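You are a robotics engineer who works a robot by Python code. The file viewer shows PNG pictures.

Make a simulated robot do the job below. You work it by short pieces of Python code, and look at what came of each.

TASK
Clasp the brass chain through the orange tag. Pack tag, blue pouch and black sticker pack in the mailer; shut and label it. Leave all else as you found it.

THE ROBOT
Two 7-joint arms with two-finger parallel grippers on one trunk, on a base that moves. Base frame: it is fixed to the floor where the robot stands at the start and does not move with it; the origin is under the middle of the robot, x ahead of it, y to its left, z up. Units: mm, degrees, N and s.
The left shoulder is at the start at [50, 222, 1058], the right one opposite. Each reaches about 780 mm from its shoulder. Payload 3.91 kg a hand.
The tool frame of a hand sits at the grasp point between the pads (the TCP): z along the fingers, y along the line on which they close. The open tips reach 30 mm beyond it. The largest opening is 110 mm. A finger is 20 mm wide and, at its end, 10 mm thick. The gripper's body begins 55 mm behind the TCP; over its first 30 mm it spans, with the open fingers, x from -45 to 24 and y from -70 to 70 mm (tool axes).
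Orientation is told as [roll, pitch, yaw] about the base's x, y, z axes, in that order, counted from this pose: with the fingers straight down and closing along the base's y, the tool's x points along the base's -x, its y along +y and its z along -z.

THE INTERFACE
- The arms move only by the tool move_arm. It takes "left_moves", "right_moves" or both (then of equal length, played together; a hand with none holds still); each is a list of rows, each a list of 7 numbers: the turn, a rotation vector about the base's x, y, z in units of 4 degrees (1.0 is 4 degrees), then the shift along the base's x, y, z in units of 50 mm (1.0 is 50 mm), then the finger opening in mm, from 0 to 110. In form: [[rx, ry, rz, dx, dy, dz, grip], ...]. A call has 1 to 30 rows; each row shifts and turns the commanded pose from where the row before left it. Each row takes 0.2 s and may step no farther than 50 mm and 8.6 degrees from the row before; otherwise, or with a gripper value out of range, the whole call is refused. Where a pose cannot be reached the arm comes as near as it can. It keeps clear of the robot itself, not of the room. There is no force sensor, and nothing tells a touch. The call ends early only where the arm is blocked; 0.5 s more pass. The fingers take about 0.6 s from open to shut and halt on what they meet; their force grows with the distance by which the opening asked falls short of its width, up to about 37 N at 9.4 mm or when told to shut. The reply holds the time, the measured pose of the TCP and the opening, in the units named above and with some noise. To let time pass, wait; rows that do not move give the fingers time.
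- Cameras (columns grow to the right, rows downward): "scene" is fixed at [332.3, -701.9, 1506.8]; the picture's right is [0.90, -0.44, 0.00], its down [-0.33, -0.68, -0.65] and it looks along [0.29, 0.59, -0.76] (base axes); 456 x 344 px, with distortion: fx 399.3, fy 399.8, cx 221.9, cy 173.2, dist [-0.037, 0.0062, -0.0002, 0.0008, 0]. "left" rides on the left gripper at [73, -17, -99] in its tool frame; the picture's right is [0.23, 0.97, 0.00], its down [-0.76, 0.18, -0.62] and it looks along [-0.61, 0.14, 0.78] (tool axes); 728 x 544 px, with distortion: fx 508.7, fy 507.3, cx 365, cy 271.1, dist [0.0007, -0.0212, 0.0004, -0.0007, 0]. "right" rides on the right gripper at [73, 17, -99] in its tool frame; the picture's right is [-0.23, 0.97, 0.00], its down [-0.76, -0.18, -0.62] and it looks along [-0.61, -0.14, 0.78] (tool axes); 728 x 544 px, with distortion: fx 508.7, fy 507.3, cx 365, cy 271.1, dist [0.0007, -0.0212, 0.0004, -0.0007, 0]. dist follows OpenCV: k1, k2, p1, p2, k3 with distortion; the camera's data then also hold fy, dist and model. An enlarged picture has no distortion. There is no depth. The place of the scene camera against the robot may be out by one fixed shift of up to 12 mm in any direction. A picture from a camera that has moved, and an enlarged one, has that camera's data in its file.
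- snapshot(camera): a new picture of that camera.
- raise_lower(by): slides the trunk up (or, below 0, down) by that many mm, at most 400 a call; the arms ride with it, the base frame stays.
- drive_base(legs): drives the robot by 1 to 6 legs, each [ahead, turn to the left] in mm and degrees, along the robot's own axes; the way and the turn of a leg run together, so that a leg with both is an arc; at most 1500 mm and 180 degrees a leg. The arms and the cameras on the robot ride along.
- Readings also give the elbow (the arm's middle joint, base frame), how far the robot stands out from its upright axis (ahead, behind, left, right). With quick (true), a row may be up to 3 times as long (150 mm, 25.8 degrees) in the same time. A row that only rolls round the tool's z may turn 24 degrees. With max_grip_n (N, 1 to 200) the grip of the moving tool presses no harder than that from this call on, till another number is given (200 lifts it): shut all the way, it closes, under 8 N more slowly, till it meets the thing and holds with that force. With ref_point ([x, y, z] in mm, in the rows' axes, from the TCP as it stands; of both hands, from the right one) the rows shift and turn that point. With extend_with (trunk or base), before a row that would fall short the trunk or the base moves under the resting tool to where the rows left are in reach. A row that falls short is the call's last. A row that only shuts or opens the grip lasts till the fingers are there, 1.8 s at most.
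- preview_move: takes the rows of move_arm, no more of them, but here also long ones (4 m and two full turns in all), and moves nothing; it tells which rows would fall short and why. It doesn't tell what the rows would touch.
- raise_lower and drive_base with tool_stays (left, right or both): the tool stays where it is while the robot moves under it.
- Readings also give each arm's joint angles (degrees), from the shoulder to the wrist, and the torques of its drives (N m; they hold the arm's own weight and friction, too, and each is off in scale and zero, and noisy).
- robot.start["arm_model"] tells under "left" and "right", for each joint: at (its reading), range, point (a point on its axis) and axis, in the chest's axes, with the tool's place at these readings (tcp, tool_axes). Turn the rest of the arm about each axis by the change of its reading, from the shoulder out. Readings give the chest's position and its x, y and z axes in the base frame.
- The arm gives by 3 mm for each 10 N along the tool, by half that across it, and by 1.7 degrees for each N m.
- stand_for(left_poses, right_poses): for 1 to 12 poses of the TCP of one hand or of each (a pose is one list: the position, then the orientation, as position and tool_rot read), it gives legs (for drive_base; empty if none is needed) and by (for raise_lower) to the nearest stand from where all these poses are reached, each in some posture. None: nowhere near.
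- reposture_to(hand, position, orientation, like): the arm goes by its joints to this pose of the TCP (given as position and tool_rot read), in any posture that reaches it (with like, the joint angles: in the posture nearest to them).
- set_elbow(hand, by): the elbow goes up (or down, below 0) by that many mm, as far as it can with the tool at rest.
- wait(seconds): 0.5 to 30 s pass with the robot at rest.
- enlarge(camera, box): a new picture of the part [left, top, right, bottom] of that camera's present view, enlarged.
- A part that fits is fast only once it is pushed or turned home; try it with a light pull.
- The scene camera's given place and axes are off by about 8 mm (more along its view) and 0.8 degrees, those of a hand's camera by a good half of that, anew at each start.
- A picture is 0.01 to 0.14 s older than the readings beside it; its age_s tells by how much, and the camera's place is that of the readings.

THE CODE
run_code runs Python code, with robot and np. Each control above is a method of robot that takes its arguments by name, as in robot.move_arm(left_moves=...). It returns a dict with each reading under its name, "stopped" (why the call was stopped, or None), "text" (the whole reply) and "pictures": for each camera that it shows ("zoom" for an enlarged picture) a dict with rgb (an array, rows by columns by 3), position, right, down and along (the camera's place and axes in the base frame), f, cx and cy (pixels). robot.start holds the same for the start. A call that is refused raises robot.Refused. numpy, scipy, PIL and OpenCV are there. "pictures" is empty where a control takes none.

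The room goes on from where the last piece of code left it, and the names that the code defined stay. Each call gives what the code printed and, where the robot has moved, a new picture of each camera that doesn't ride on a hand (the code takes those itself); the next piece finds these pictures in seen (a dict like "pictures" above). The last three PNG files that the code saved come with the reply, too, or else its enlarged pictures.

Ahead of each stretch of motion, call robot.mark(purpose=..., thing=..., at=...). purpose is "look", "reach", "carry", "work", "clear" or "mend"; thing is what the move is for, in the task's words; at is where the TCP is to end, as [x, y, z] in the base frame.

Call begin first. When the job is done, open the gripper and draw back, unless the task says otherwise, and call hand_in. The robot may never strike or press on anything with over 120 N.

Request:
begin()

```text
The code runs in /workdir/runs/start0.
t: 0.0
left_position: [400.2, -59.0, 1045.3]
left_tool_rot: [0.0, 0.1, 0.0]
left_width: 109.9
left_joint angles: [98.8, -1.7, -65.8, 77.3, 93.9, -115.2, 81.8]
left_joint torques: [13.74, 0.34, 6.17, -0.1, -0.14, -0.03, -0.13]
left_elbow: [343.7, 195.0, 1113.0]
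right_position: [326.3, -454.7, 952.8]
right_tool_rot: [0.0, 0.0, 0.0]
right_width: 109.9
right_joint angles: [14.0, 113.4, -15.3, 109.8, 111.5, -82.5, 12.3]
right_joint torques: [4.92, 10.41, 4.98, -2.26, 0.05, 0.03, 0.07]
right_elbow: [38.2, -497.4, 1173.1]
trunk travel left (down, up): [-300.0, 182.0]
robot x, y, heading: [-0.3, -2.2, 0.1]
stands out: [444.0, 293.0, 293.0, 562.0]
chest position: [-0.5, 0.1, 1058.7]
chest axes: [[1.0, 0.0, 0.0], [0.0, 1.0, 0.0], [0.0, 0.0, 1.0]]
at 0 s; pictures: scene
```

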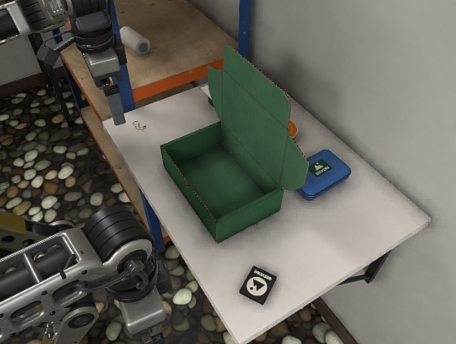

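```python
from PIL import Image
import cv2
def sv(p,name,scale=1):
    im=Image.fromarray(p['rgb'])
    if scale!=1: im=im.resize((int(im.width*scale),int(im.height*scale)),Image.LANCZOS)
    im.save(name)
print(robot.start.keys())
print(robot.start['arm_model'])
print(robot.start['text'])
r=robot.snapshot(camera='left'); L0=r['pictures']['left']; sv(L0,'l0.png')
print({k:v for k,v in L0.items() if k!='rgb'})
r=robot.snapshot(camera='right'); R0=r['pictures']['right']; sv(R0,'r0.png')
print({k:v for k,v in R0.items() if k!='rgb'})
r=robot.enlarge(camera='scene',box=[90,30,446,344]); S0=r['pictures']['zoom']; sv(S0,'s0.png')
print({k:v for k,v in S0.items() if k!='rgb'},S0['rgb'].shape)
print(r.keys())
```

```text
dict_keys(['stopped', 'text', 't', 'left_position', 'left_tool_rot', 'left_width', 'left_joint angles', 'left_joint torques', 'left_elbow', 'right_position', 'right_tool_rot', 'right_width', 'right_joint angles', 'right_joint torques', 'right_elbow', 'trunk travel left (down, up)', 'robot x, y, heading', 'stands out', 'chest position', 'chest axes', 'pictures', 'arm_model'])
{'left': {'at': [98.83, -1.7, -65.78, 77.26, 93.89, -115.17, 81.81], 'range': [[-66.0, 170.0], [-23.0, 147.0], [-147.0, 147.0], [2.0, 144.0], [-164.0, 164.0], [-115.0, 115.0], [-172.0, 172.0]], 'point': [[50.0, 157.8, 0.0], [50.0, 222.2, 0.0], [138.2, 219.6, 13.7], [342.1, 195.2, 53.7], [373.8, 116.1, 94.1], [399.3, -59.3, 177.4], [399.3, -59.3, 122.4]], 'axis': [[0.0, -1.0, 0.0], [-0.1536, 0.0, 0.9881], [-0.9877, 0.0297, -0.1535], [0.128, -0.41, -0.903], [-0.1303, 0.8957, -0.4252], [-0.9896, -0.1439, 0.0002], [0.0002, -0.0001, 1.0]], 'slides': [False, False, False, False, False, False, False], 'tcp': [399.3, -59.3, -12.6], 'tool_axes': [[-1.0, -0.0014, 0.0002], [-0.0014, 1.0, 0.0001], [-0.0002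, 0.0001, -1.0]]}, 'right': {'at': [14.01, 113.44, -15.28, 109.76, 111.46, -82.45, 12.33], 'range': [[-66.0, 170.0], [-23.0, 147.0], [-147.0, 147.0], [2.0, 144.0], [-164.0, 164.0], [-115.0, 115.0], [-172.0, 172.0]], 'point': [[50.0, -157.8, 0.0], [50.0, -222.2, 0.0], [41.4, -304.2, 34.5], [41.2, -497.4, 114.8], [135.4, -495.9, 110.0], [325.1, -454.4, 84.3], [325.1, -454.4, 29.3]], 'axis': [[0.0, -1.0, 0.0], [-0.9702, 0.0, -0.2422], [-0.0963, -0.9175, 0.386], [0.0413, 0.3838, 0.9225], [0.9685, 0.2116, -0.1314], [0.2134, -0.977, 0.0002], [0.0001, -0.0002, -1.0]], 'slides': [False, False, False, False, False, False, False], 'tcp': [325.1, -454.5, -105.7], 'tool_axes': [[-1.0, 0.0001, -0.0001], [0.0001, 1.0, -0.0002], [0.0001, -0.0002, -1.0]]}}
t: 0.0
left_position: [400.2, -59.0, 1045.3]
left_tool_rot: [0.0, 0.1, 0.0]
left_width: 109.9
left_joint angles: [98.8, -1.7, -65.8, 77.3, 93.9, -115.2, 81.8]
left_joint torques: [13.74, 0.34, 6.17, -0.1, -0.14, -0.03, -0.13]
left_elbow: [343.7, 195.0, 1113.0]
right_position: [326.3, -454.7, 952.8]
right_tool_rot: [0.0, 0.0, 0.0]
right_width: 109.9
right_joint angles: [14.0, 113.4, -15.3, 109.8, 111.5, -82.5, 12.3]
right_joint torques: [4.92, 10.41, 4.98, -2.26, 0.05, 0.03, 0.07]
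right_elbow: [38.2, -497.4, 1173.1]
trunk travel left (down, up): [-300.0, 182.0]
robot x, y, heading: [-0.3, -2.2, 0.1]
stands out: [444.0, 293.0, 293.0, 562.0]
chest position: [-0.5, 0.1, 1058.7]
chest axes: [[1.0, 0.0, 0.0], [0.0, 1.0, 0.0], [0.0, 0.0, 1.0]]
{'position': array([ 326. ,  -76.5, 1143.8]), 'right': array([-0.2295,  0.9733, -0.001 ]), 'down': array([0.7611, 0.1801, 0.6231]), 'along': array([ 0.6067,  0.1422, -0.7821]), 'f': 508.7, 'cx': 365.0, 'cy': 271.1, 'fy': 507.3, 'dist': array([ 0.0007, -0.0212,  0.0004, -0.0007,  0.    ]), 'model': 'radial', 'age_s': 0.042}
{'position': array([ 253.3, -437.7, 1051.1]), 'right': array([2.276e-01, 9.737e-01, 1.000e-04]), 'down': array([ 0.7611, -0.1779,  0.6238]), 'along': array([ 0.6074, -0.1418, -0.7816]), 'f': 508.7, 'cx': 365.0, 'cy': 271.1, 'fy': 507.3, 'dist': array([ 0.0007, -0.0212,  0.0004, -0.0007,  0.    ]), 'model': 'radial', 'age_s': 0.036}
{'position': array([ 332.3, -701.9, 1506.8]), 'right': array([ 0.8976, -0.4408,  0.    ]), 'down': array([-0.3332, -0.6786, -0.6546]), 'along': array([ 0.2885,  0.5876, -0.756 ]), 'f': 434.6, 'cx': 194.7, 'cy': 157.8, 'age_s': 0.049} (347, 456, 3)
dict_keys(['stopped', 'text', '1.09 times; it has an f, cx and cy of its own', 'pictures'])
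at 0 s; pictures: l0.png, r0.png, s0.png
```

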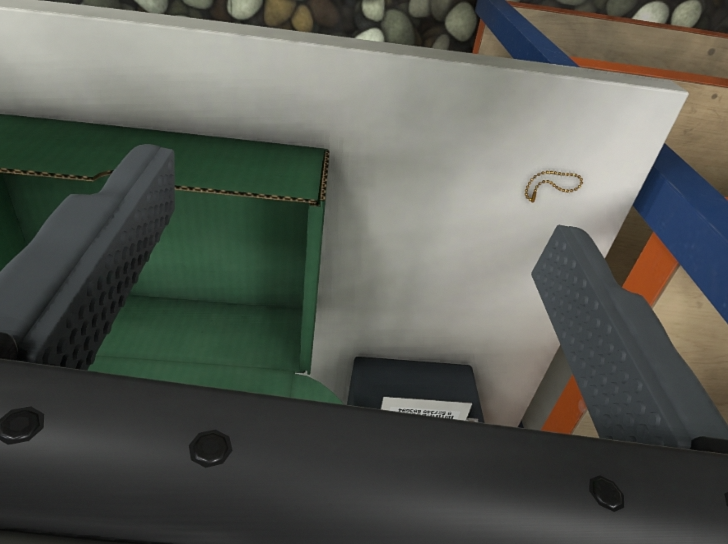

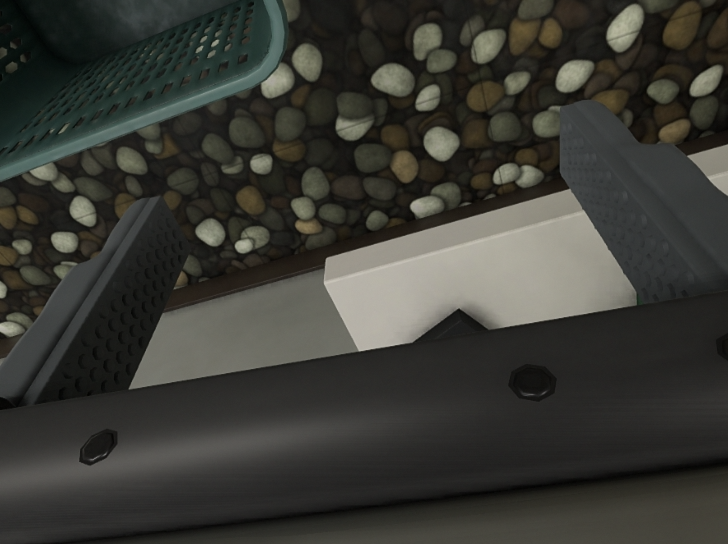

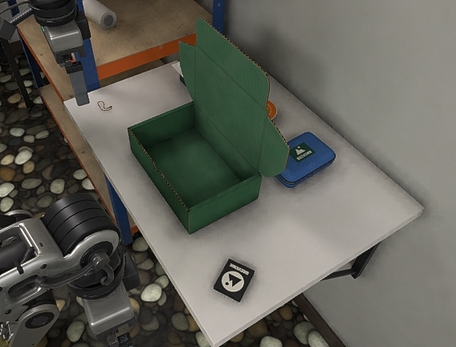

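```python
def zoom(cam,box,name,scale=1):
    r=robot.enlarge(camera=cam,box=box); p=r['pictures']['zoom']; sv(p,name,scale); return p
Zc=zoom('left',[495,140,615,230],'a.png')
Zb=zoom('scene',[150,35,320,250],'b.png',2)
Zl=zoom('left',[320,330,520,450],'c.png')
print(Zc['rgb'].shape,Zb['rgb'].shape)
```

```text
(543, 728, 3) (347, 456, 3)
at 0 s; pictures: a.png, b.png, c.png
```

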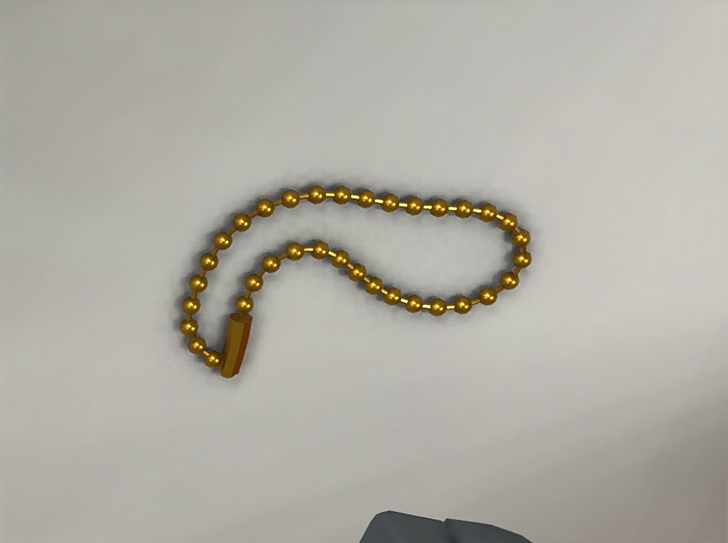

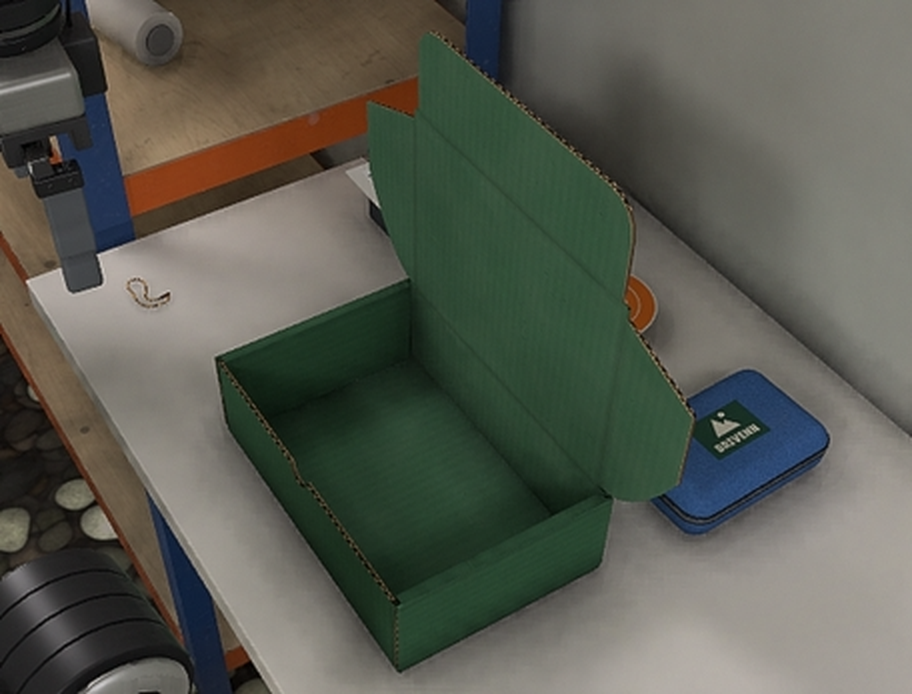

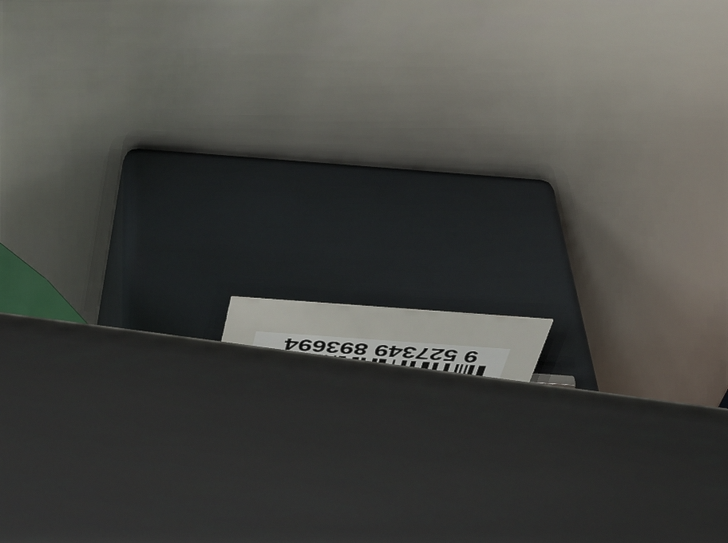

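```python
from scipy.spatial.transform import Rotation as Rot
np.set_printoptions(precision=1,suppress=True)
def ray(p,u,v):
    f=p['f']; fy=p.get('fy',f)
    if 'dist' in p and p['dist'] is not None:
        K=np.array([[f,0,p['cx']],[0,fy,p['cy']],[0,0,1.]])
        x,y=cv2.undistortPoints(np.array([[[u,v]]],float),K,np.array(p['dist'],float))[0,0]
    else:
        x=(u-p['cx'])/f; y=(v-p['cy'])/fy
    d=np.array(p['along'])+x*np.array(p['right'])+y*np.array(p['down'])
    return np.array(p['position'],float),d/np.linalg.norm(d)
def atz(p,u,v,z):
    o,d=ray(p,u,v); return o+d*(z-o[2])/d[2]
def proj(p,X):
    X=np.array(X,float)-np.array(p['position'])
    c=np.array([X@np.array(p['right']),X@np.array(p['down']),X@np.array(p['along'])])
    x,y=c[0]/c[2],c[1]/c[2]
    if 'dist' in p and p['dist'] is not None:
        k1,k2,p1,p2,k3=p['dist']; r2=x*x+y*y; s=1+k1*r2+k2*r2*r2
        x,y=x*s+2*p1*x*y+p2*(r2+2*x*x), y*s+p1*(r2+2*y*y)+2*p2*x*y
    return np.array([p['f']*x+p['cx'],p.get('fy',p['f'])*y+p['cy']])
def tri(*obs):
    A=np.zeros((3,3));b=np.zeros(3);rs=[]
    for p,u,v in obs:
        o,d=ray(p,u,v);M=np.eye(3)-np.outer(d,d);A+=M;b+=M@o;rs.append((o,M))
    X=np.linalg.solve(A,b)
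    return X,np.array([np.linalg.norm(M@(X-o)) for o,M in rs])
SC=robot.start['pictures']['scene']
print('table corner',tri((Zb,26/2,280/2),(L0,688,93)))
print('box FL top',tri((Zb,219/2,358/2),(L0,321,203)))
print('box FL bot',tri((Zb,226/2,427/2),(L0,329,150)))
print('box BL top',tri((Zb,410/2,281/2),(L0,307,372)))
print('clasp',tri((Zb,165/2,297/2),(Zc,235,345)))
print('table corner near right',tri((SC,240,345),(R0,326,280)))
Zs=zoom('scene',[200,230,320,344],'a.png',2)
Zp=zoom('scene',[270,100,370,210],'b.png',2)
Zk=zoom('scene',[95,75,235,180],'c.png',2)
```

```text
table corner (array([397.9, 185.2, 769.9]), array([0.8, 0.8]))
box FL top (array([492.9, -66.3, 864. ]), array([2.4, 2.4]))
box FL bot (array([490.2, -65.7, 791.5]), array([2.6, 2.6]))
box BL top (array([650.8, -50.6, 865.3]), array([5., 5.]))
clasp (array([498.8, 105.6, 778.5]), array([2.5, 2.5]))
table corner near right (array([ 460.2, -512.6,  787.3]), array([0.4, 0.4]))
at 0 s; pictures: a.png, b.png, c.png
```

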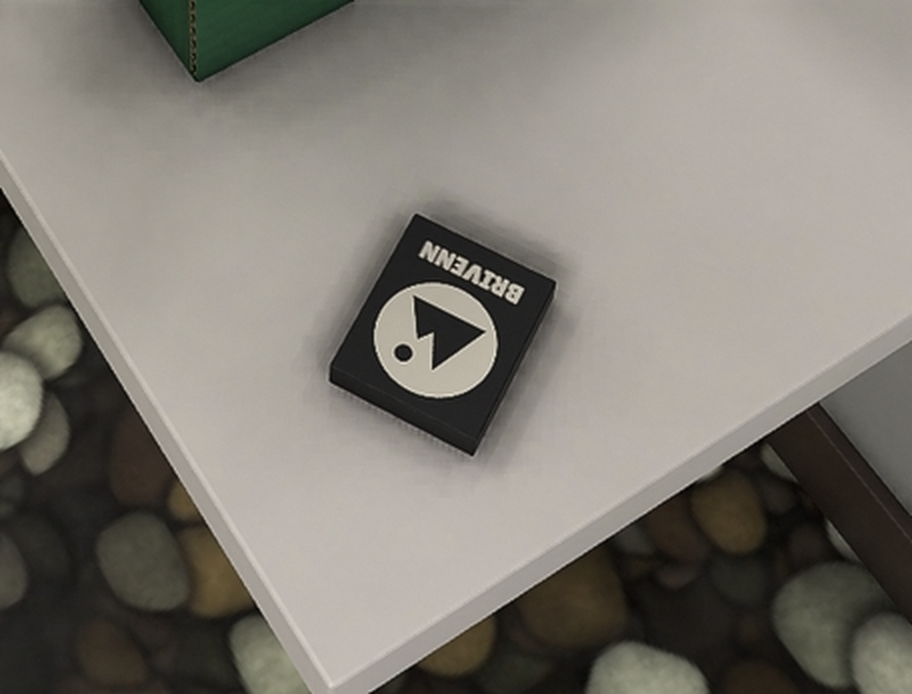

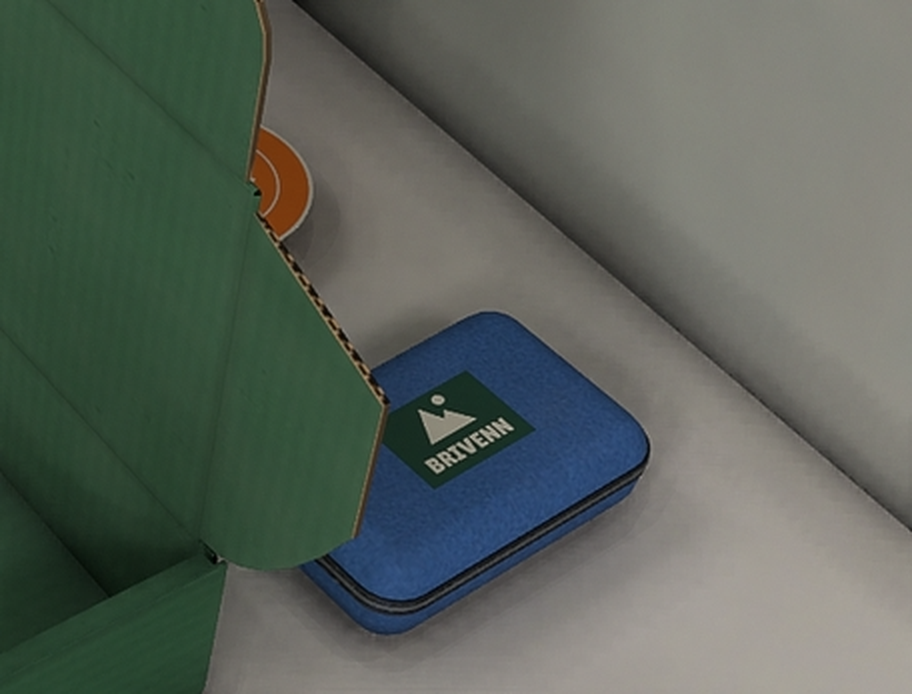

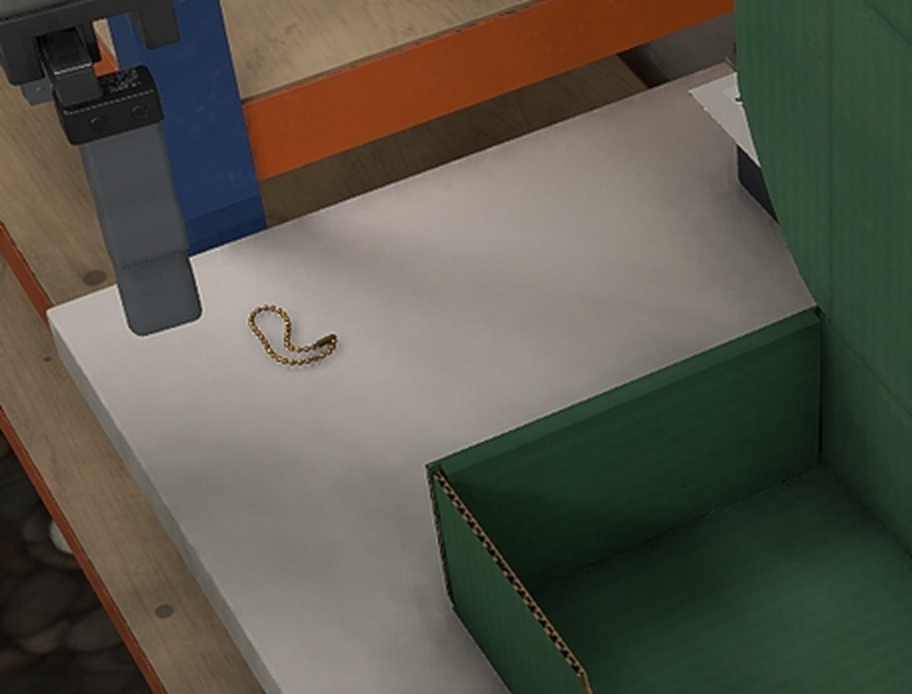

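```python
ZT=782
for n,(u,v) in dict(nl=(103,120),nr=(240,345),fr=(431,217),flish=(200,87)).items(): print('table',n,atz(SC,u,v,ZT))
print('L0 table', atz(L0,688,93,ZT), atz(L0,0,5,ZT), atz(L0,520,426,ZT))
for n,(u,v) in dict(FLb=(226,427),FRb=(400,670),BRb=(601,566)).items(): print('box',n,atz(Zb,u/2,v/2,ZT))
for n,(u,v) in dict(FLt=(219,358),FRt=(400,603),BRt=(611,498),BLt=(410,281)).items(): print('box',n,atz(Zb,u/2,v/2,ZT+72))
print('L0 box',atz(L0,329,150,ZT),atz(L0,321,203,ZT+72),atz(L0,307,372,ZT+72), atz(L0,0,112,ZT))
for u,v in [(415,214),(555,281),(474,440),(329,367)]: print('pack',atz(Zs,u/2,v/2,ZT+14))
for u,v in [(490,308),(660,450),(390,615),(450,430)]: print('pouch',atz(Zp,u/2,v/2,ZT+28))
for z in (790,820,850): print('tag',z,atz(Zp,312/2,190/2,z),atz(Zp,245/2,185/2,z))
print('disp base',atz(Zl,128,150,ZT),atz(Zl,552,182,ZT))
print('label corner',tri((Zk,688/2,90/2),(Zl,553,319)))
# lid plane: through hinge line, unknown lean
A=atz(Zb,410/2,281/2,ZT+72);B=atz(Zb,611/2,498/2,ZT+72)
e=(A-B)/np.linalg.norm(A-B)
for lean in (0,10,20):
    n=np.array([e[1],-e[0],0]); up=np.array([0,0,1])*np.cos(np.radians(lean))+n*np.sin(np.radians(lean)); nn=np.cross(e,up)
    print('lean',lean)
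    for nm,(u,v) in dict(foldL=(418,113),foldR=(625,305),topL=(432,32),topR=(625,195),wingLtop=(369,102),wingRtop=(695,415),wingRbot=(682,485)).items():
        o,d=ray(Zb,u/2,v/2);X=o+d*((A-o)@nn)/(d@nn); print('  ',nm,X,'along',round((X-B)@e),'up',round((X-B)@up))
Zc2=zoom('left',[515,180,550,210],'a.png')
Zt=zoom('scene',[275,110,315,150],'b.png',2)
```

```text
table nl [402.2 176.4 782. ]
table nr [ 461.4 -510.9  782. ]
table fr [ 967.4 -457.3  782. ]
table flish [699.2 192.5 782. ]
L0 table [394.8 176.4 782. ] [ 445.9 -291.2  782. ] [796.1 225.5 782. ]
box FLb [489.8 -58.9 782. ]
box FRb [ 516.2 -307.3  782. ]
box BRb [ 676.8 -294.1  782. ]
box FLt [493.2 -58.4 854. ]
box FRt [ 518.3 -304.3  854. ]
box BRt [ 676.9 -291.2  854. ]
box BLt [651.8 -45.  854. ]
L0 box [497.5 -64.7 782. ] [501.5 -65.2 854. ] [671.3 -47.  854. ] [ 522.7 -304.9  782. ]
pack [ 553.5 -391.9  796. ]
pack [ 582.2 -432.3  796. ]
pack [ 532.6 -466.4  796. ]
pack [ 503.8 -426.1  796. ]
pouch [ 860.3 -201.2  810. ]
pouch [ 873.2 -289.   810. ]
pouch [ 740.1 -308.9  810. ]
pouch [ 809.4 -246.7  810. ]
tag 790 [849.7 -97.5 790. ] [826.2 -82.6 790. ]
tag 820 [ 828.  -122.8  820. ] [ 805.5 -108.5  820. ]
tag 850 [ 806.3 -148.1  850. ] [ 784.9 -134.4  850. ]
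disp base [721.4   5.8 782. ] [706.3 130.  782. ]
label corner (array([662.5,  97.4, 862.4]), array([5.1, 5.1]))
lean 0
   foldL [ 652.9  -55.5 1009.8] along 237 up 156
   foldR [ 675.2 -274.5 1010.9] along 17 up 157
   topL [ 654.5  -71.3 1077.5] along 221 up 223
   topR [ 673.8 -260.9 1079.2] along 31 up 225
   wingLtop [646.3   9.1 980.9] along 302 up 127
   wingRtop [ 682.1 -342.2  982. ] along -51 up 128
   wingRbot [ 682.4 -345.3  924. ] along -54 up 70
lean 10
   foldL [671.5 -17.9 980.8] along 272 up 129
   foldR [ 695.3 -249.4  981.8] along 40 up 130
   topL [ 682.1  -17.3 1040.7] along 272 up 190
   topR [ 703.3 -222.8 1042.3] along 65 up 191
   wingLtop [661.   42.4 956.3] along 334 up 104
   wingRtop [ 698.7 -325.2  957.2] along -36 up 105
   wingRbot [ 691.3 -336.3  909.2] along -46 up 56
lean 20
   foldL [685.    9.3 959.9] along 298 up 113
   foldR [ 709.9 -231.3  960.8] along 56 up 114
   topL [ 703.    23.5 1012.9] along 311 up 169
   topR [ 725.6 -193.9 1014.3] along 92 up 171
   wingLtop [671.5  66.1 938.7] along 356 up 90
   wingRtop [ 710.4 -313.1  939.5] along -25 up 91
   wingRbot [ 697.4 -330.1  899.1] along -41 up 48
at 0 s; pictures: a.png, b.png
```

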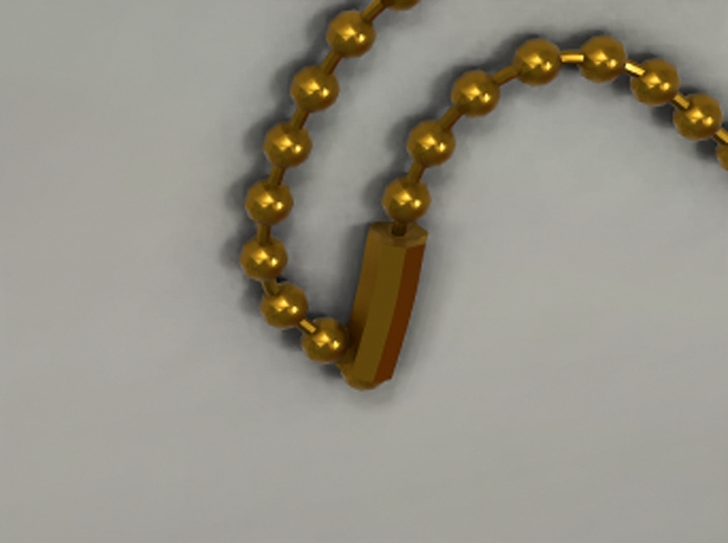

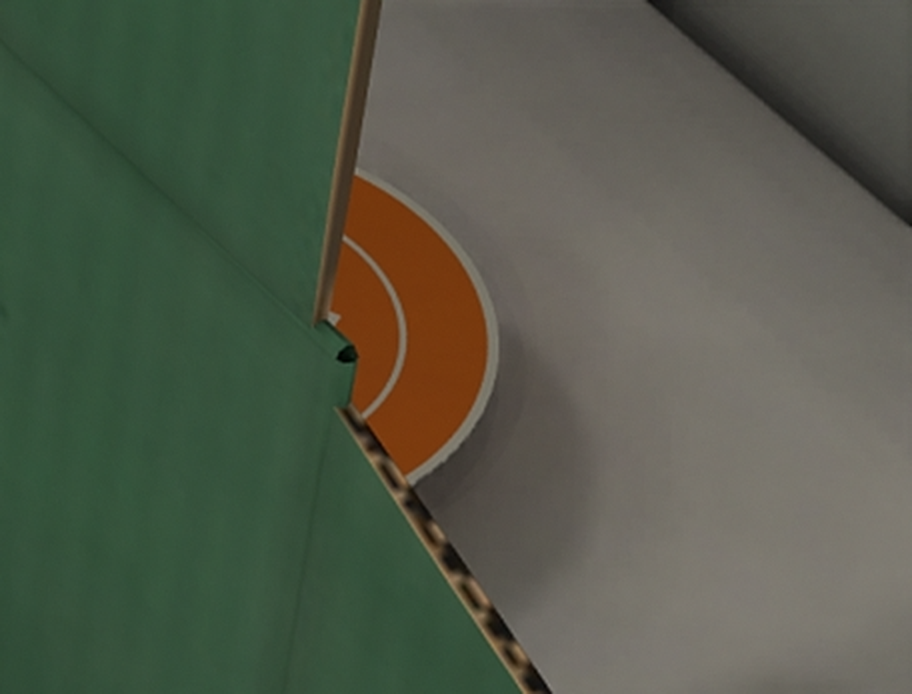

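```python
def vline(p1,uv1,p2,uv2):
    o1,d1=ray(p1,*uv1);o2,d2=ray(p2,*uv2)
    t=np.linalg.solve(np.array([d1[:2],-d2[:2]]).T,(o2-o1)[:2]); return o1+t[0]*d1,o2+t[1]*d2
print('post far edge',vline(L0,(668,145),Zk,(262/2,200/2)))
print('post near edge',vline(L0,(632,207),Zk,(175/2,200/2)))
for uv in [(668,145),(728,200),(632,207),(728,325),(478,15),(510,55),(575,65)]:
    print(uv,[atz(L0,*uv,z)[:2] for z in (0,300,600,782)])
for uv in [(130,125),(128,100),(150,210),(160,250),(245,10),(240,50),(67,68)]:
    print(uv,[atz(SC,*uv,z)[:2] for z in (0,300,600,782,900)])
R00=np.diag([-1.,1,-1])
def Rof(rpy): return Rot.from_euler('xyz',rpy,degrees=True).as_matrix()@R00
def rpyof(R): return Rot.from_matrix(R@R00.T).as_euler('xyz',degrees=True)
for tilt in (0,-30,-50):
    print(tilt,Rof([0,tilt,0])[:,2])
    print(robot.stand_for(left_poses=[[810,-100,830,0,tilt,0]])['text'])
    print(robot.stand_for(right_poses=[[810,-100,830,0,tilt,0]])['text'])
Z1=zoom('scene',[0,0,228,172],'a.png',2)
Z2=zoom('scene',[0,172,228,344],'b.png',2)
```

```text
post far edge (array([551.9, 473.7, 384.3]), array([551.9, 473.7, 561.7]))
post near edge (array([454.3, 131.6, 859.9]), array([454.3, 131.6, 848.9]))
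(668, 145) [array([666.3, 752.2]), array([577. , 534.8]), array([487.8, 317.5]), array([433.6, 185.6])]
(728, 200) [array([764.9, 995.8]), array([649.8, 714.5]), array([534.6, 433.3]), array([464.8, 262.7])]
(632, 207) [array([842.9, 762. ]), array([707.3, 542.1]), array([571.8, 322.2]), array([489.5, 188.7])]
(728, 325) [array([1161.1, 1298.1]), array([942.1, 937.5]), array([723.1, 577. ]), array([590.2, 358.3])]
(478, 15) [array([503.4, 202.7]), array([456.9, 129.5]), array([410.3,  56.3]), array([382.1,  11.8])]
(510, 55) [array([561.8, 298.2]), array([500. , 199.9]), array([438.1, 101.7]), array([400.6,  42. ])]
(575, 65) [array([548.2, 444.4]), array([489.9, 307.8]), array([431.6, 171.2]), array([396.3,  88.3])]
(130, 125) [array([ 602.9, 1015.3]), array([549. , 673.4]), array([495.2, 331.5]), array([462.5, 124.1]), array([441.3, -10.4])]
(128, 100) [array([ 659., 1233.]), array([593.9, 847.7]), array([528.9, 462.5]), array([489.4, 228.8]), array([463.8,  77.3])]
(150, 210) [array([509.2, 413.9]), array([473.9, 191.8]), array([438.7, -30.4]), array([ 417.4, -165.2]), array([ 403.5, -252.5])]
(160, 250) [array([477.1, 195.7]), array([448.3,  17. ]), array([ 419.5, -161.7]), array([ 402. , -270.2]), array([ 390.6, -340.4])]
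(245, 10) [array([1808.8, 1897.9]), array([1514.8, 1380.3]), array([1220.9,  862.7]), array([1042.5,  548.7]), array([926.9, 345.1])]
(240, 50) [array([1508.8, 1414. ]), array([1274.6,  992.7]), array([1040.3,  571.4]), array([898.2, 315.9]), array([806.1, 150.2])]
(67, 68) [array([ 398.5, 1731. ]), array([ 385.3, 1246.6]), array([372.1, 762.2]), array([364.1, 468.4]), array([358.9, 277.8])]
0 [ 0.  0. -1.]
legs: [[0.0, -33.7], [270.4, 0.0], [0.0, 3.7]]
by: 0.0
legs: [[0.0, -18.4], [237.2, 0.0], [0.0, 48.4]]
by: 0.0
-30 [ 0.5  0.  -0.9]
legs: [[0.0, -45.0], [318.2, 0.0], [0.0, 45.0]]
by: 0.0
legs: [[0.0, 26.6], [167.7, 0.0], [0.0, -11.6]]
by: 0.0
-50 [ 0.8  0.  -0.6]
legs: [[0.0, -33.7], [270.4, 0.0], [0.0, 33.7]]
by: 0.0
legs: [[0.0, 26.6], [167.7, 0.0], [0.0, -26.6]]
by: -100.0
at 0 s; pictures: scene, a.png, b.png
```

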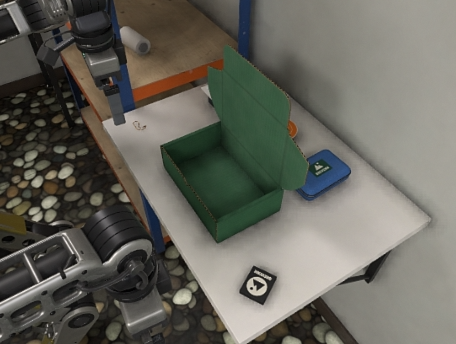

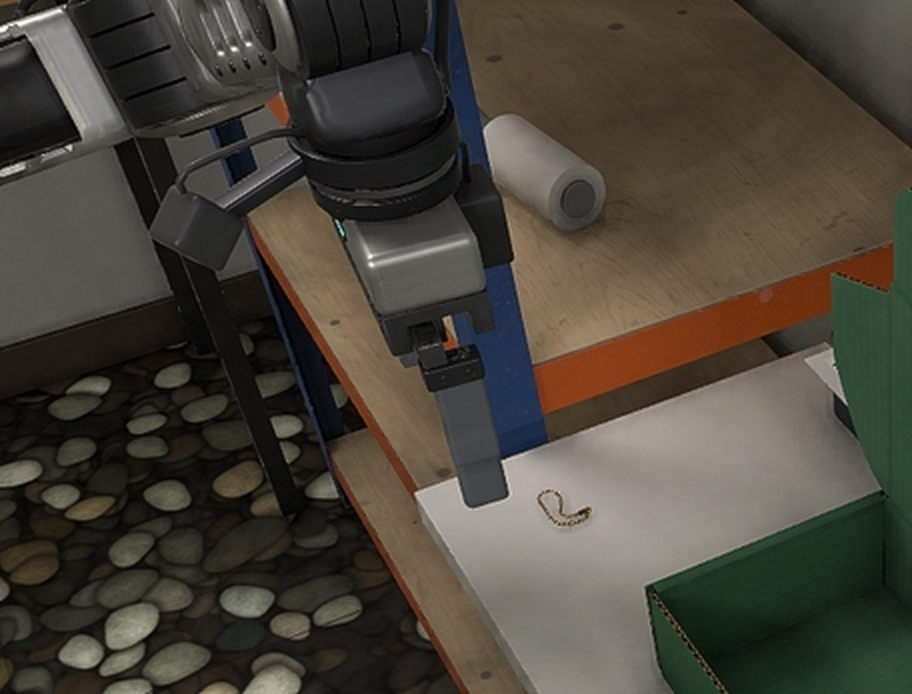

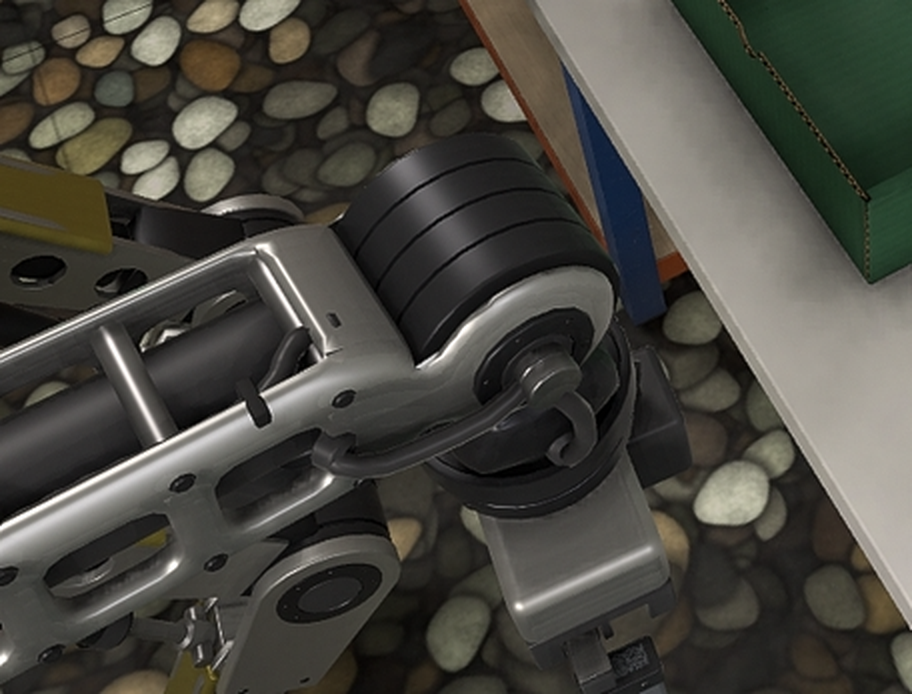

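```python
import time
AM=robot.start['arm_model']
ST=dict(robot.start)
def fk(hand,q,chest=None):
    m=AM[hand]; R=np.eye(3); t=np.zeros(3); pts=[]
    for i in range(7):
        p=np.array(m['point'][i]); a=np.array(m['axis'][i]); a=a/np.linalg.norm(a)
        pts.append(R@p+t)
        Ri=Rot.from_rotvec(a*np.radians(q[i]-m['at'][i])).as_matrix()
        t=t+R@(p-Ri@p); R=R@Ri
    tcp=R@np.array(m['tcp'])+t; Rt=R@np.array(m['tool_axes']).T
    if chest is None: chest=(np.array(ST['chest position']),np.array(ST['chest axes']).T)
    c,C=chest
    return C@tcp+c,C@Rt,np.array([C@p+c for p in pts])
from scipy.optimize import least_squares
def ik(hand,P,R,q0,chest=None,w=0.02):
    rg=np.array(AM[hand]['range'])
    def f(q):
        p,Rr,_=fk(hand,q,chest)
        return np.r_[p-P,200*Rot.from_matrix(Rr@R.T).as_rotvec(),w*(q-q0)]
    s=least_squares(f,np.clip(q0,rg[:,0]+1.01,rg[:,1]-1.01),bounds=(rg[:,0]+1,rg[:,1]-1))
    return s.x,np.linalg.norm(s.fun[:6])
def chest_at(x,y,h,z=1058.7): return (np.array([x,y,z]),Rot.from_euler('z',h,degrees=True).as_matrix())
def Rzx(z,x):
    z=np.array(z,float);z/=np.linalg.norm(z);x=np.array(x,float);x=x-z*(x@z);x/=np.linalg.norm(x);return np.array([x,np.cross(z,x),z]).T
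print(fk('left',ST['left_joint angles'])); print(fk('right',ST['right_joint angles']))
for uv in [(62,224),(82,322),(10,220),(50,340)]: print(uv,[atz(SC,*uv,z) for z in (100,300,500,700)])
for uv in [(285,40),(270,0),(250,90),(0,180)]: print(uv,[atz(R0,*uv,z) for z in (0,250,400,550)])
Z3=zoom('right',[0,0,364,272],'a.png')
Z4=zoom('scene',[0,200,130,344],'b.png',2)
```

```text
(array([ 398.6,  -59.1, 1045.8]), array([[-1., -0., -0.],
       [-0.,  1.,  0.],
       [ 0.,  0., -1.]]), array([[  49.5,  157.9, 1058.7],
       [  49.5,  222.3, 1058.7],
       [ 137.7,  219.7, 1072.4],
       [ 341.6,  195.3, 1112.2],
       [ 373.3,  116.2, 1152.6],
       [ 398.7,  -59.3, 1235.8],
       [ 398.7,  -59.2, 1180.8]]))
(array([ 324.3, -454. ,  952.6]), array([[-1., -0., -0.],
       [-0.,  1.,  0.],
       [ 0.,  0., -1.]]), array([[  49.5, -157.7, 1058.7],
       [  49.5, -222.1, 1058.7],
       [  40.9, -304.1, 1093.1],
       [  40.8, -497.4, 1173.3],
       [ 135. , -495.8, 1168.4],
       [ 324.6, -454.2, 1142.6],
       [ 324.5, -454.1, 1087.6]]))
(62, 224) [array([137.5, 434.8, 100. ]), array([165.2, 273.2, 300. ]), array([192.9, 111.6, 500. ]), array([220.6, -50. , 700. ])]
(82, 322) [array([115.1, -16.1, 100. ]), array([ 146. , -113.6,  300. ]), array([ 176.9, -211.1,  500. ]), array([ 207.8, -308.6,  700. ])]
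(10, 220) [array([-61.1, 553.7, 100. ]), array([ -5.2, 375.2, 300. ]), array([ 50.8, 196.7, 500. ]), array([106.7,  18.2, 700. ])]
(50, 340) [array([ -0.7, -30.4, 100. ]), array([  46.6, -125.9,  300. ]), array([  94. , -221.3,  500. ]), array([ 141.3, -316.8,  700. ])]
(285, 40) [array([ 474.6, -648.5,    0. ]), array([ 421.9, -598.3,  250. ]), array([ 390.4, -568.3,  400. ]), array([ 358.8, -538.2,  550. ])]
(270, 0) [array([ 401.3, -653. ,    0. ]), array([ 366.1, -601.8,  250. ]), array([ 345., -571.,  400.]), array([ 323.9, -540.3,  550. ])]
(250, 90) [array([ 550.5, -749.9,    0. ]), array([ 479.8, -675.7,  250. ]), array([ 437.4, -631.1,  400. ]), array([ 395. , -586.5,  550. ])]
(0, 180) [array([  612.6, -1391.4,     0. ]), array([  527.2, -1164.6,   250. ]), array([  475.9, -1028.5,   400. ]), array([ 424.6, -892.4,  550. ])]
at 0 s; pictures: a.png, b.png
```

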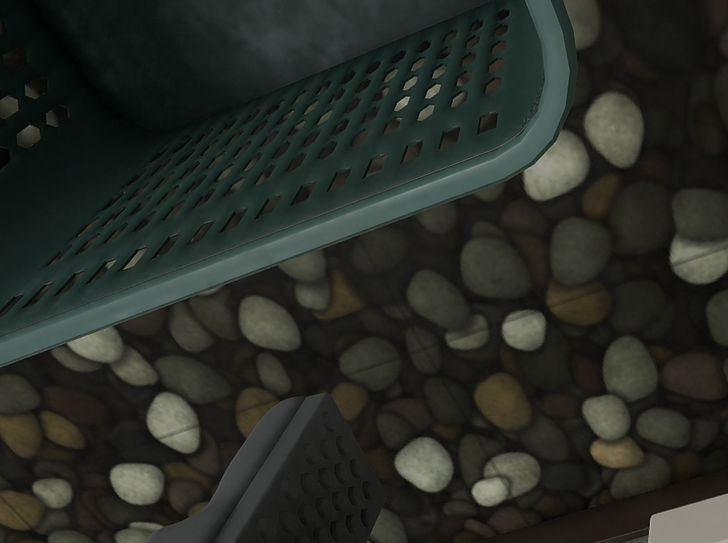

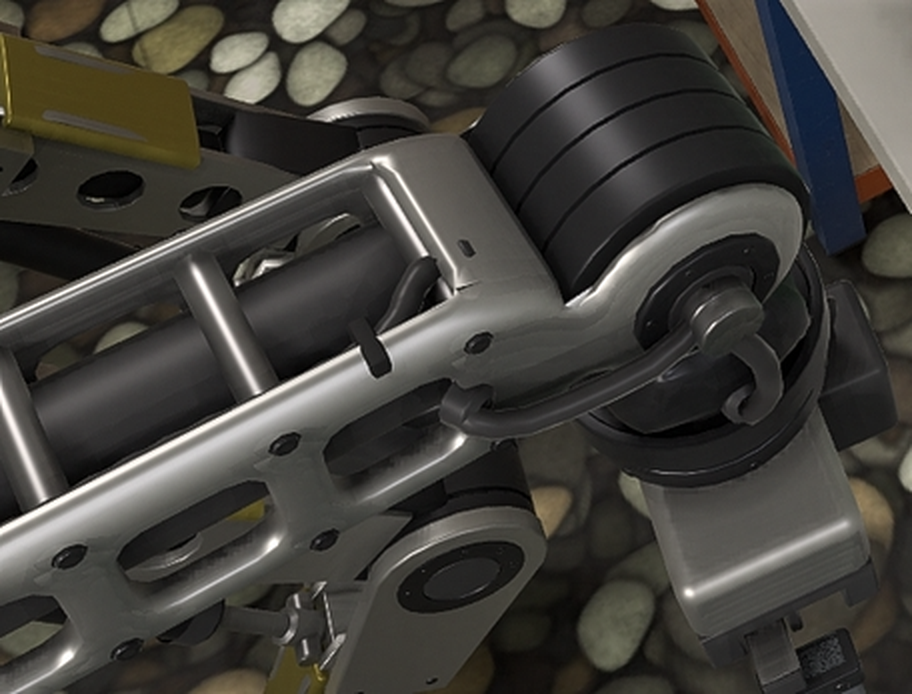

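```python
from scipy.spatial.transform import Slerp
CMD={h:[np.array(ST[h+'_position'],float),Rof(ST[h+'_tool_rot']),110.] for h in ('left','right')}
def upd(r):
    for k,v in r.items():
        if k not in('pictures','text'): ST[k]=v
    return r
def meas(h): return np.array(ST[h+'_position'],float),Rof(ST[h+'_tool_rot'])
def resync(*hs):
    for h in hs or ('left','right'): CMD[h][0],CMD[h][1]=meas(h)
def samples(h,wps,step=40,rstep=7.5,n=None,ease=True,blend=True):
    # wps: list of (P,R,grip); None keeps the value
    P=[CMD[h][0]];R=[CMD[h][1]];G=[CMD[h][2]]
    for w in wps:
        P.append(P[-1] if w[0] is None else np.array(w[0],float)); R.append(R[-1] if w[1] is None else w[1]); G.append(G[-1] if w[2] is None else float(w[2]))
    c=[max(np.linalg.norm(P[i+1]-P[i])/step,np.degrees(Rot.from_matrix(R[i+1]@R[i].T).magnitude())/rstep,1e-3) for i in range(len(wps))]
    s=np.r_[0,np.cumsum(c)]
    N=int(np.ceil(s[-1]+(1 if ease and s[-1]>2 else 0))) if n is None else n
    N=max(N,1)
    w=np.ones(N)
    if ease and N>3: w[0]=.55;w[-1]=.45
    t=np.clip(np.cumsum(w)/w.sum()*s[-1],0,s[-1])
    P=np.array(P);sl=Slerp(s,Rot.from_matrix(np.array(R)))
    def pos(x): return np.array([np.interp(x,s,P[:,k]) for k in range(3)])
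    out=[]
    for i,x in enumerate(t):
        d=min(.8,x,s[-1]-x) if blend else 0
        out.append(((pos(x-d)+2*pos(x)+pos(x+d))/4,sl(x).as_matrix(),float(np.interp(x,s,G))))
    return out
def torows(h,sm):
    p,R=CMD[h][0],CMD[h][1];rows=[]
    for P,Rn,g in sm:
        rows.append([float(x) for x in np.r_[np.degrees(Rot.from_matrix(Rn@R.T).as_rotvec())/4,(P-p)/50,g]]);p,R=P,Rn
    return rows
def show(*hs):
    for h in hs:
        p,R=meas(h)
        print(h,'p',p,'err',p-CMD[h][0],'rerr',np.degrees(Rot.from_matrix(R@CMD[h][1].T).as_rotvec()),'w',ST[h+'_width'],'q',ST[h+'_joint angles'],'elb',ST[h+'_elbow'])
def go(left=None,right=None,preview=False,hold=0,quiet=False,mg=None,extra={},**kw):
    W={h:w for h,w in (('left',left),('right',right)) if w}
    if 'n' not in kw: kw['n']=max(len(samples(h,w,**kw)) for h,w in W.items())
    SM={h:samples(h,w,**kw) for h,w in W.items()}
    for h in SM: SM[h]+= [SM[h][-1]]*hold
    N=len(next(iter(SM.values())))
    if preview:
        r=robot.preview_move(**{h+'_moves':torows(h,SM[h][:30]) for h in SM}); print(N,'rows;',r['text']); return r
    for i in range(0,N,30):
        a={h+'_moves':torows(h,SM[h][i:i+30]) for h in SM}
        if mg: a['max_grip_n']=mg
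        a.update(extra)
        r=upd(robot.move_arm(**a))
        for h in SM: CMD[h]=list(SM[h][i:i+30][-1])
        if r['stopped']:
            print('STOPPED',r['stopped'],r['text']); resync(*SM.keys()); break
    if not quiet: print('t',ST['t'],N,'rows'); show(*SM.keys())
    return r
POST=(np.array([458,203.]),np.array([508,258.]))
def postclear(pts):
    m=1e9
    for a,b in ((pts[1],pts[3]),(pts[3],pts[5]),(pts[5],pts[6])):
        for t in np.linspace(0,1,15):
            x=(a+(b-a)*t)[:2]; m=min(m,np.linalg.norm(x-np.clip(x,*POST)))
    return m
def scan(hand,P,R,ch,n=40,seed=0):
    rg=np.array(AM[hand]['range']);rs=np.random.RandomState(seed);out=[]
    for i in range(n):
        q,e=ik(hand,np.array(P,float),R,rg[:,0]+(rg[:,1]-rg[:,0])*rs.rand(7),ch,w=0.005)
        if e<1: out.append((q,fk(hand,q,ch)[2]))
    out.sort(key=lambda a:a[1][3][2]); return out
Rpick=Rzx([0,np.sin(np.radians(20)),-np.cos(np.radians(20))],[0,-1,0])
r=go(left=[([520,50,1000],None,None),([490,115,830],Rpick,20)],preview=True); print(r.keys())
for ch in (chest_at(0,0,0),chest_at(200,-210,5),chest_at(200,-210,5,1180)):
    print(ch[0])
    o=scan('left',[490,115,812],Rpick,ch)
    for q,pts in o[::max(1,len(o)//7)]: print('  ',q,pts[3],round(postclear(pts)))
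```

```text
18 rows; every row is in reach
dict_keys(['stopped', 'text', 'every row is in reach', 'pictures'])
[   0.     0.  1058.7]
   [  69.4   15.9  -72.3   79.    57.  -114.   145.6] [325.  285.2 962.1] 62
   [  69.4   15.9  -72.3   79.    57.  -114.   145.6] [325.  285.2 962.1] 62
   [  69.5   15.9  -72.4   79.  -123.   114.   -34.4] [325.  285.2 962.1] 62
   [  69.5   15.9  -72.4   79.  -123.   114.   -34.4] [325.  285.2 962.1] 62
   [  82.9   17.6  -92.6   79.    74.8 -101.7  151.4] [ 337.4  293.  1022.1] 54
   [ 105.1    9.7 -127.2   79.   -76.5   78.1  -28.3] [ 338.9  256.5 1124.3] 65
   [ 115.    -0.8 -146.    79.   -56.8   64.4  -34.4] [ 326.5  206.9 1169.4] 88
[ 200.  -210.  1058.7]
   [  44.8   63.   -55.7  132.9   59.5 -114.   144.6] [321.1 282.2 960.2] 64
   [  44.8   63.   -55.7  132.9   59.5 -114.   144.6] [321.1 282.2 960.2] 64
   [  44.8   63.   -55.8  133.  -120.5  114.   -35.4] [321.2 282.2 960.3] 64
   [  54.9   65.4  -67.3  132.9   62.6 -109.5  147.3] [326.7 288.  984.2] 60
   [  68.5   66.9  -82.4  133.  -114.3  104.2  -30. ] [ 333.4  291.6 1011.7] 56
   [  78.    67.   -92.8  133.  -112.5  100.7  -28.5] [ 338.1  292.3 1029.7] 54
   [-65.  120.6  45.1 133.   75.2 -83.1 157.4] [ 362.5  277.1 1115.2] 47
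   [-43.9 146.   15.3 133.  -94.7  53.8 -17.2] [ 402.5  193.4 1225.3] 52
[ 200 -210 1180]
   [  -4.8   -2.2    3.7  121.   156.7  111.1 -108.3] [226.2   5.3 882. ] 134
   [  -5.     4.4   -0.3  121.   163.   113.5 -101.4] [222.4  38.1 882.7] 134
   [  -1.2  -22.    16.7  121.   -39.5 -100.3   53.3] [253.  -88.8 901.6] 134
   [  -1.2  -22.    16.7  121.   140.5  100.3 -126.7] [253.  -88.8 901.6] 134
   [   1.2   35.1  -21.8  121.    15.2 -114.   113.8] [239.9 182.2 932.7] 120
   [  23.2   55.5  -53.3  121.  -142.8  102.3  -41.5] [ 292.   258.3 1017.9] 83
   [  51.    61.   -86.4  121.  -132.8   91.5  -29.7] [ 334.4  276.4 1079.2] 61
   [  73.4   59.1 -112.7  121.  -127.    82.6  -22.2] [ 367.7  274.6 1124.5] 45
at 0 s; pictures: scene
```

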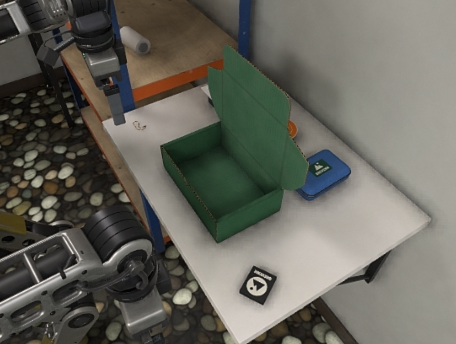

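```python
robot.mark(purpose='reach',thing='orange tag',at=[625,-245,1175])
r=upd(robot.raise_lower(by=130)); resync(); print(r['text'])
go(right=[([310,-300,1075],None,60)])
```

```text
t: 2.1
left_position: [399.6, -60.3, 1174.4]
left_tool_rot: [0.0, 0.1, 0.0]
left_width: 109.9
left_joint angles: [98.6, -1.6, -65.8, 77.4, 93.7, -115.1, 81.8]
left_joint torques: [14.07, 0.29, 6.75, -0.59, -0.06, -0.15, -0.26]
left_elbow: [341.6, 196.2, 1243.3]
right_position: [325.5, -454.3, 1080.0]
right_tool_rot: [0.0, 0.0, 0.0]
right_width: 109.9
right_joint angles: [14.0, 113.3, -15.5, 109.9, 111.2, -82.3, 12.5]
right_joint torques: [5.53, 10.59, 5.11, -2.74, 0.11, -0.1, -0.01]
right_elbow: [42.3, -496.3, 1302.1]
trunk travel left (down, up): [-430.0, 52.0]
robot x, y, heading: [-0.3, -2.2, 0.1]
stands out: [445.0, 293.0, 293.0, 563.0]
chest position: [-0.5, 0.8, 1188.5]
chest axes: [[1.0, 0.0, -0.0001], [0.0, 1.0, 0.0001], [0.0001, -0.0001, 1.0]]
t 3.7 5 rows
right p [ 309.9 -299.7 1075.9] err [-0.1  0.3  0.9] rerr [-0.1 -0.2  0.1] w 59.9 q [-7.3, 122.4, 11.8, 130.5, 116.9, -72.0, 41.8] elb [91.1, -470.0, 1348.3]
at 4 s; pictures: scene
```

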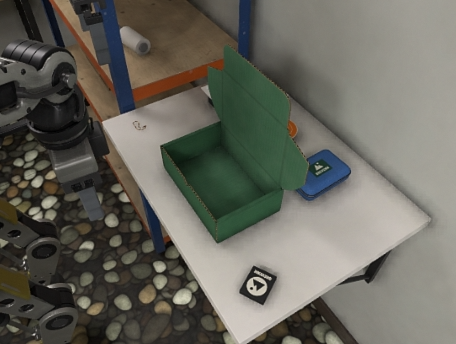

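```python
def snap(cam,name=None,scale=1):
    r=robot.snapshot(camera=cam); p=r['pictures'][cam]
    if name: sv(p,name,scale)
    return p
L1=snap('left','a.png'); R1=snap('right','b.png'); S1=snap('scene')
Zs1=zoom('scene',[95,20,265,190],'c.png',2)
```

```text
at 4 s; pictures: a.png, b.png, c.png
```

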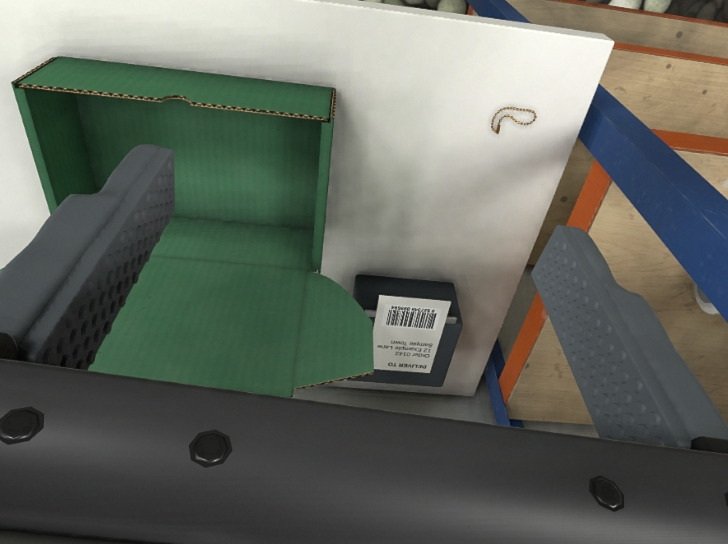

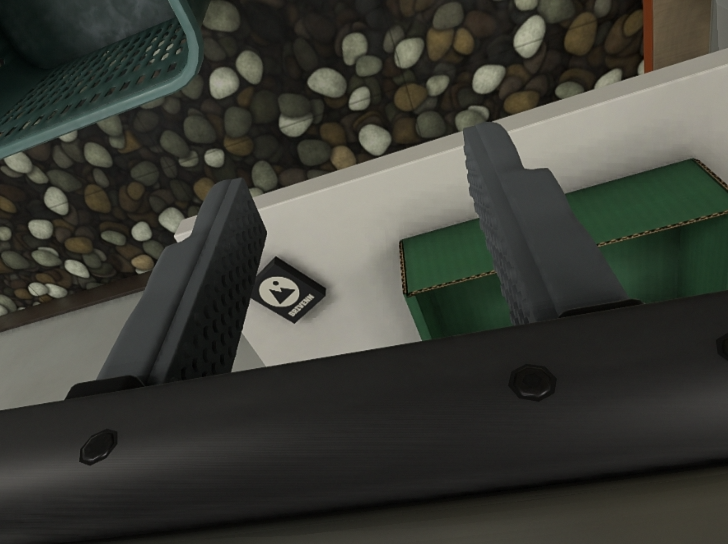

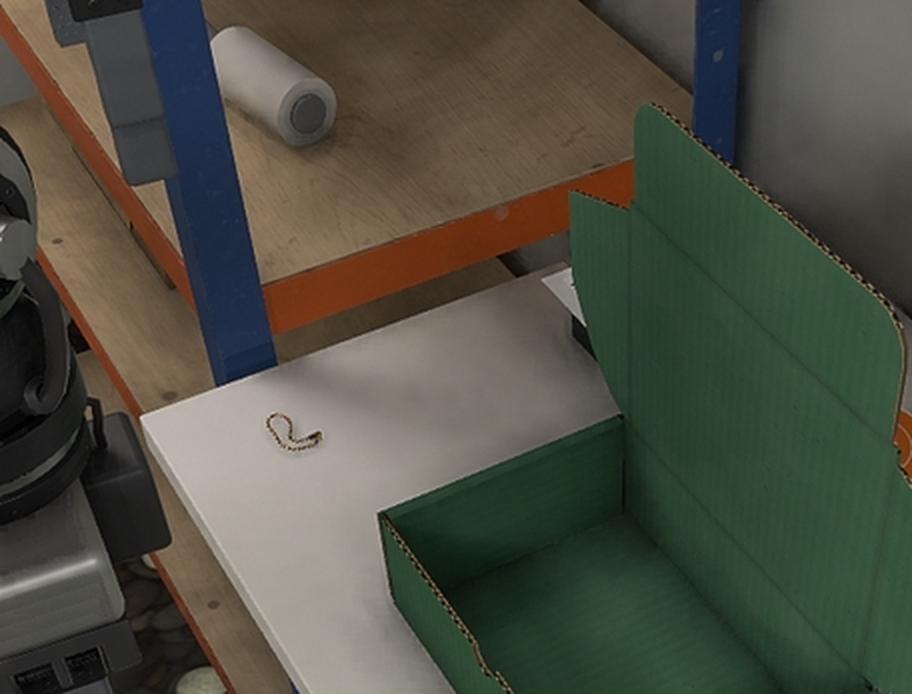

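```python
Zlab1=zoom('left',[300,255,500,405],'a.png')
Zpk1=zoom('right',[230,225,430,375],'b.png')
Zbx1=zoom('left',[270,70,390,160],'c.png')
print('table corner',tri((L0,688,93),(L1,613,41)), tri((L0,688,93),(L1,613,41),(Zs1,139/2,415/2)))
print('FL top',tri((L0,321,203),(L1,332,120),(R1,728,197)))
print('clasp',tri((Zc,235,345),(L1,497,129),(Zs1,315/2,436/2)))
print('FR top',tri((L1,13,84),(R1,406,295),(Zb,200,301.5)))
print('FR bot',tri((L1,53,57),(R1,400,240),(Zb,200,335)))
print('FL bot',tri((L1,335,88),(R1,696,159),(L0,329,150)))
print('wing tip',tri((L1,374,372),(Zs1,569/2,191/2)))
print('wing root',tri((L1,296,388),(Zs1,630/2,210/2)))
```

```text
table corner (array([390.6, 160.9, 804.2]), array([0., 0.])) (array([395.6, 175.3, 779.8]), array([2.3, 2.4, 2.2]))
FL top (array([498.9, -63.7, 844.2]), array([7.4, 2.3, 9.6]))
clasp (array([497.8, 102.7, 781.9]), array([2.9, 1.3, 1.8]))
FR top (array([ 514.1, -314.8,  868.7]), array([4.6, 4.7, 1.4]))
FR bot (array([ 512.7, -316.4,  796.3]), array([6.8, 6.6, 1.2]))
FL bot (array([487.9, -64.9, 794.1]), array([3. , 6.2, 3.5]))
wing tip (array([645.4,   5.6, 989.2]), array([4.9, 4.9]))
wing root (array([ 652.1,  -56.9, 1012.8]), array([4.3, 4.3]))
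at 4 s; pictures: a.png, b.png, c.png
```

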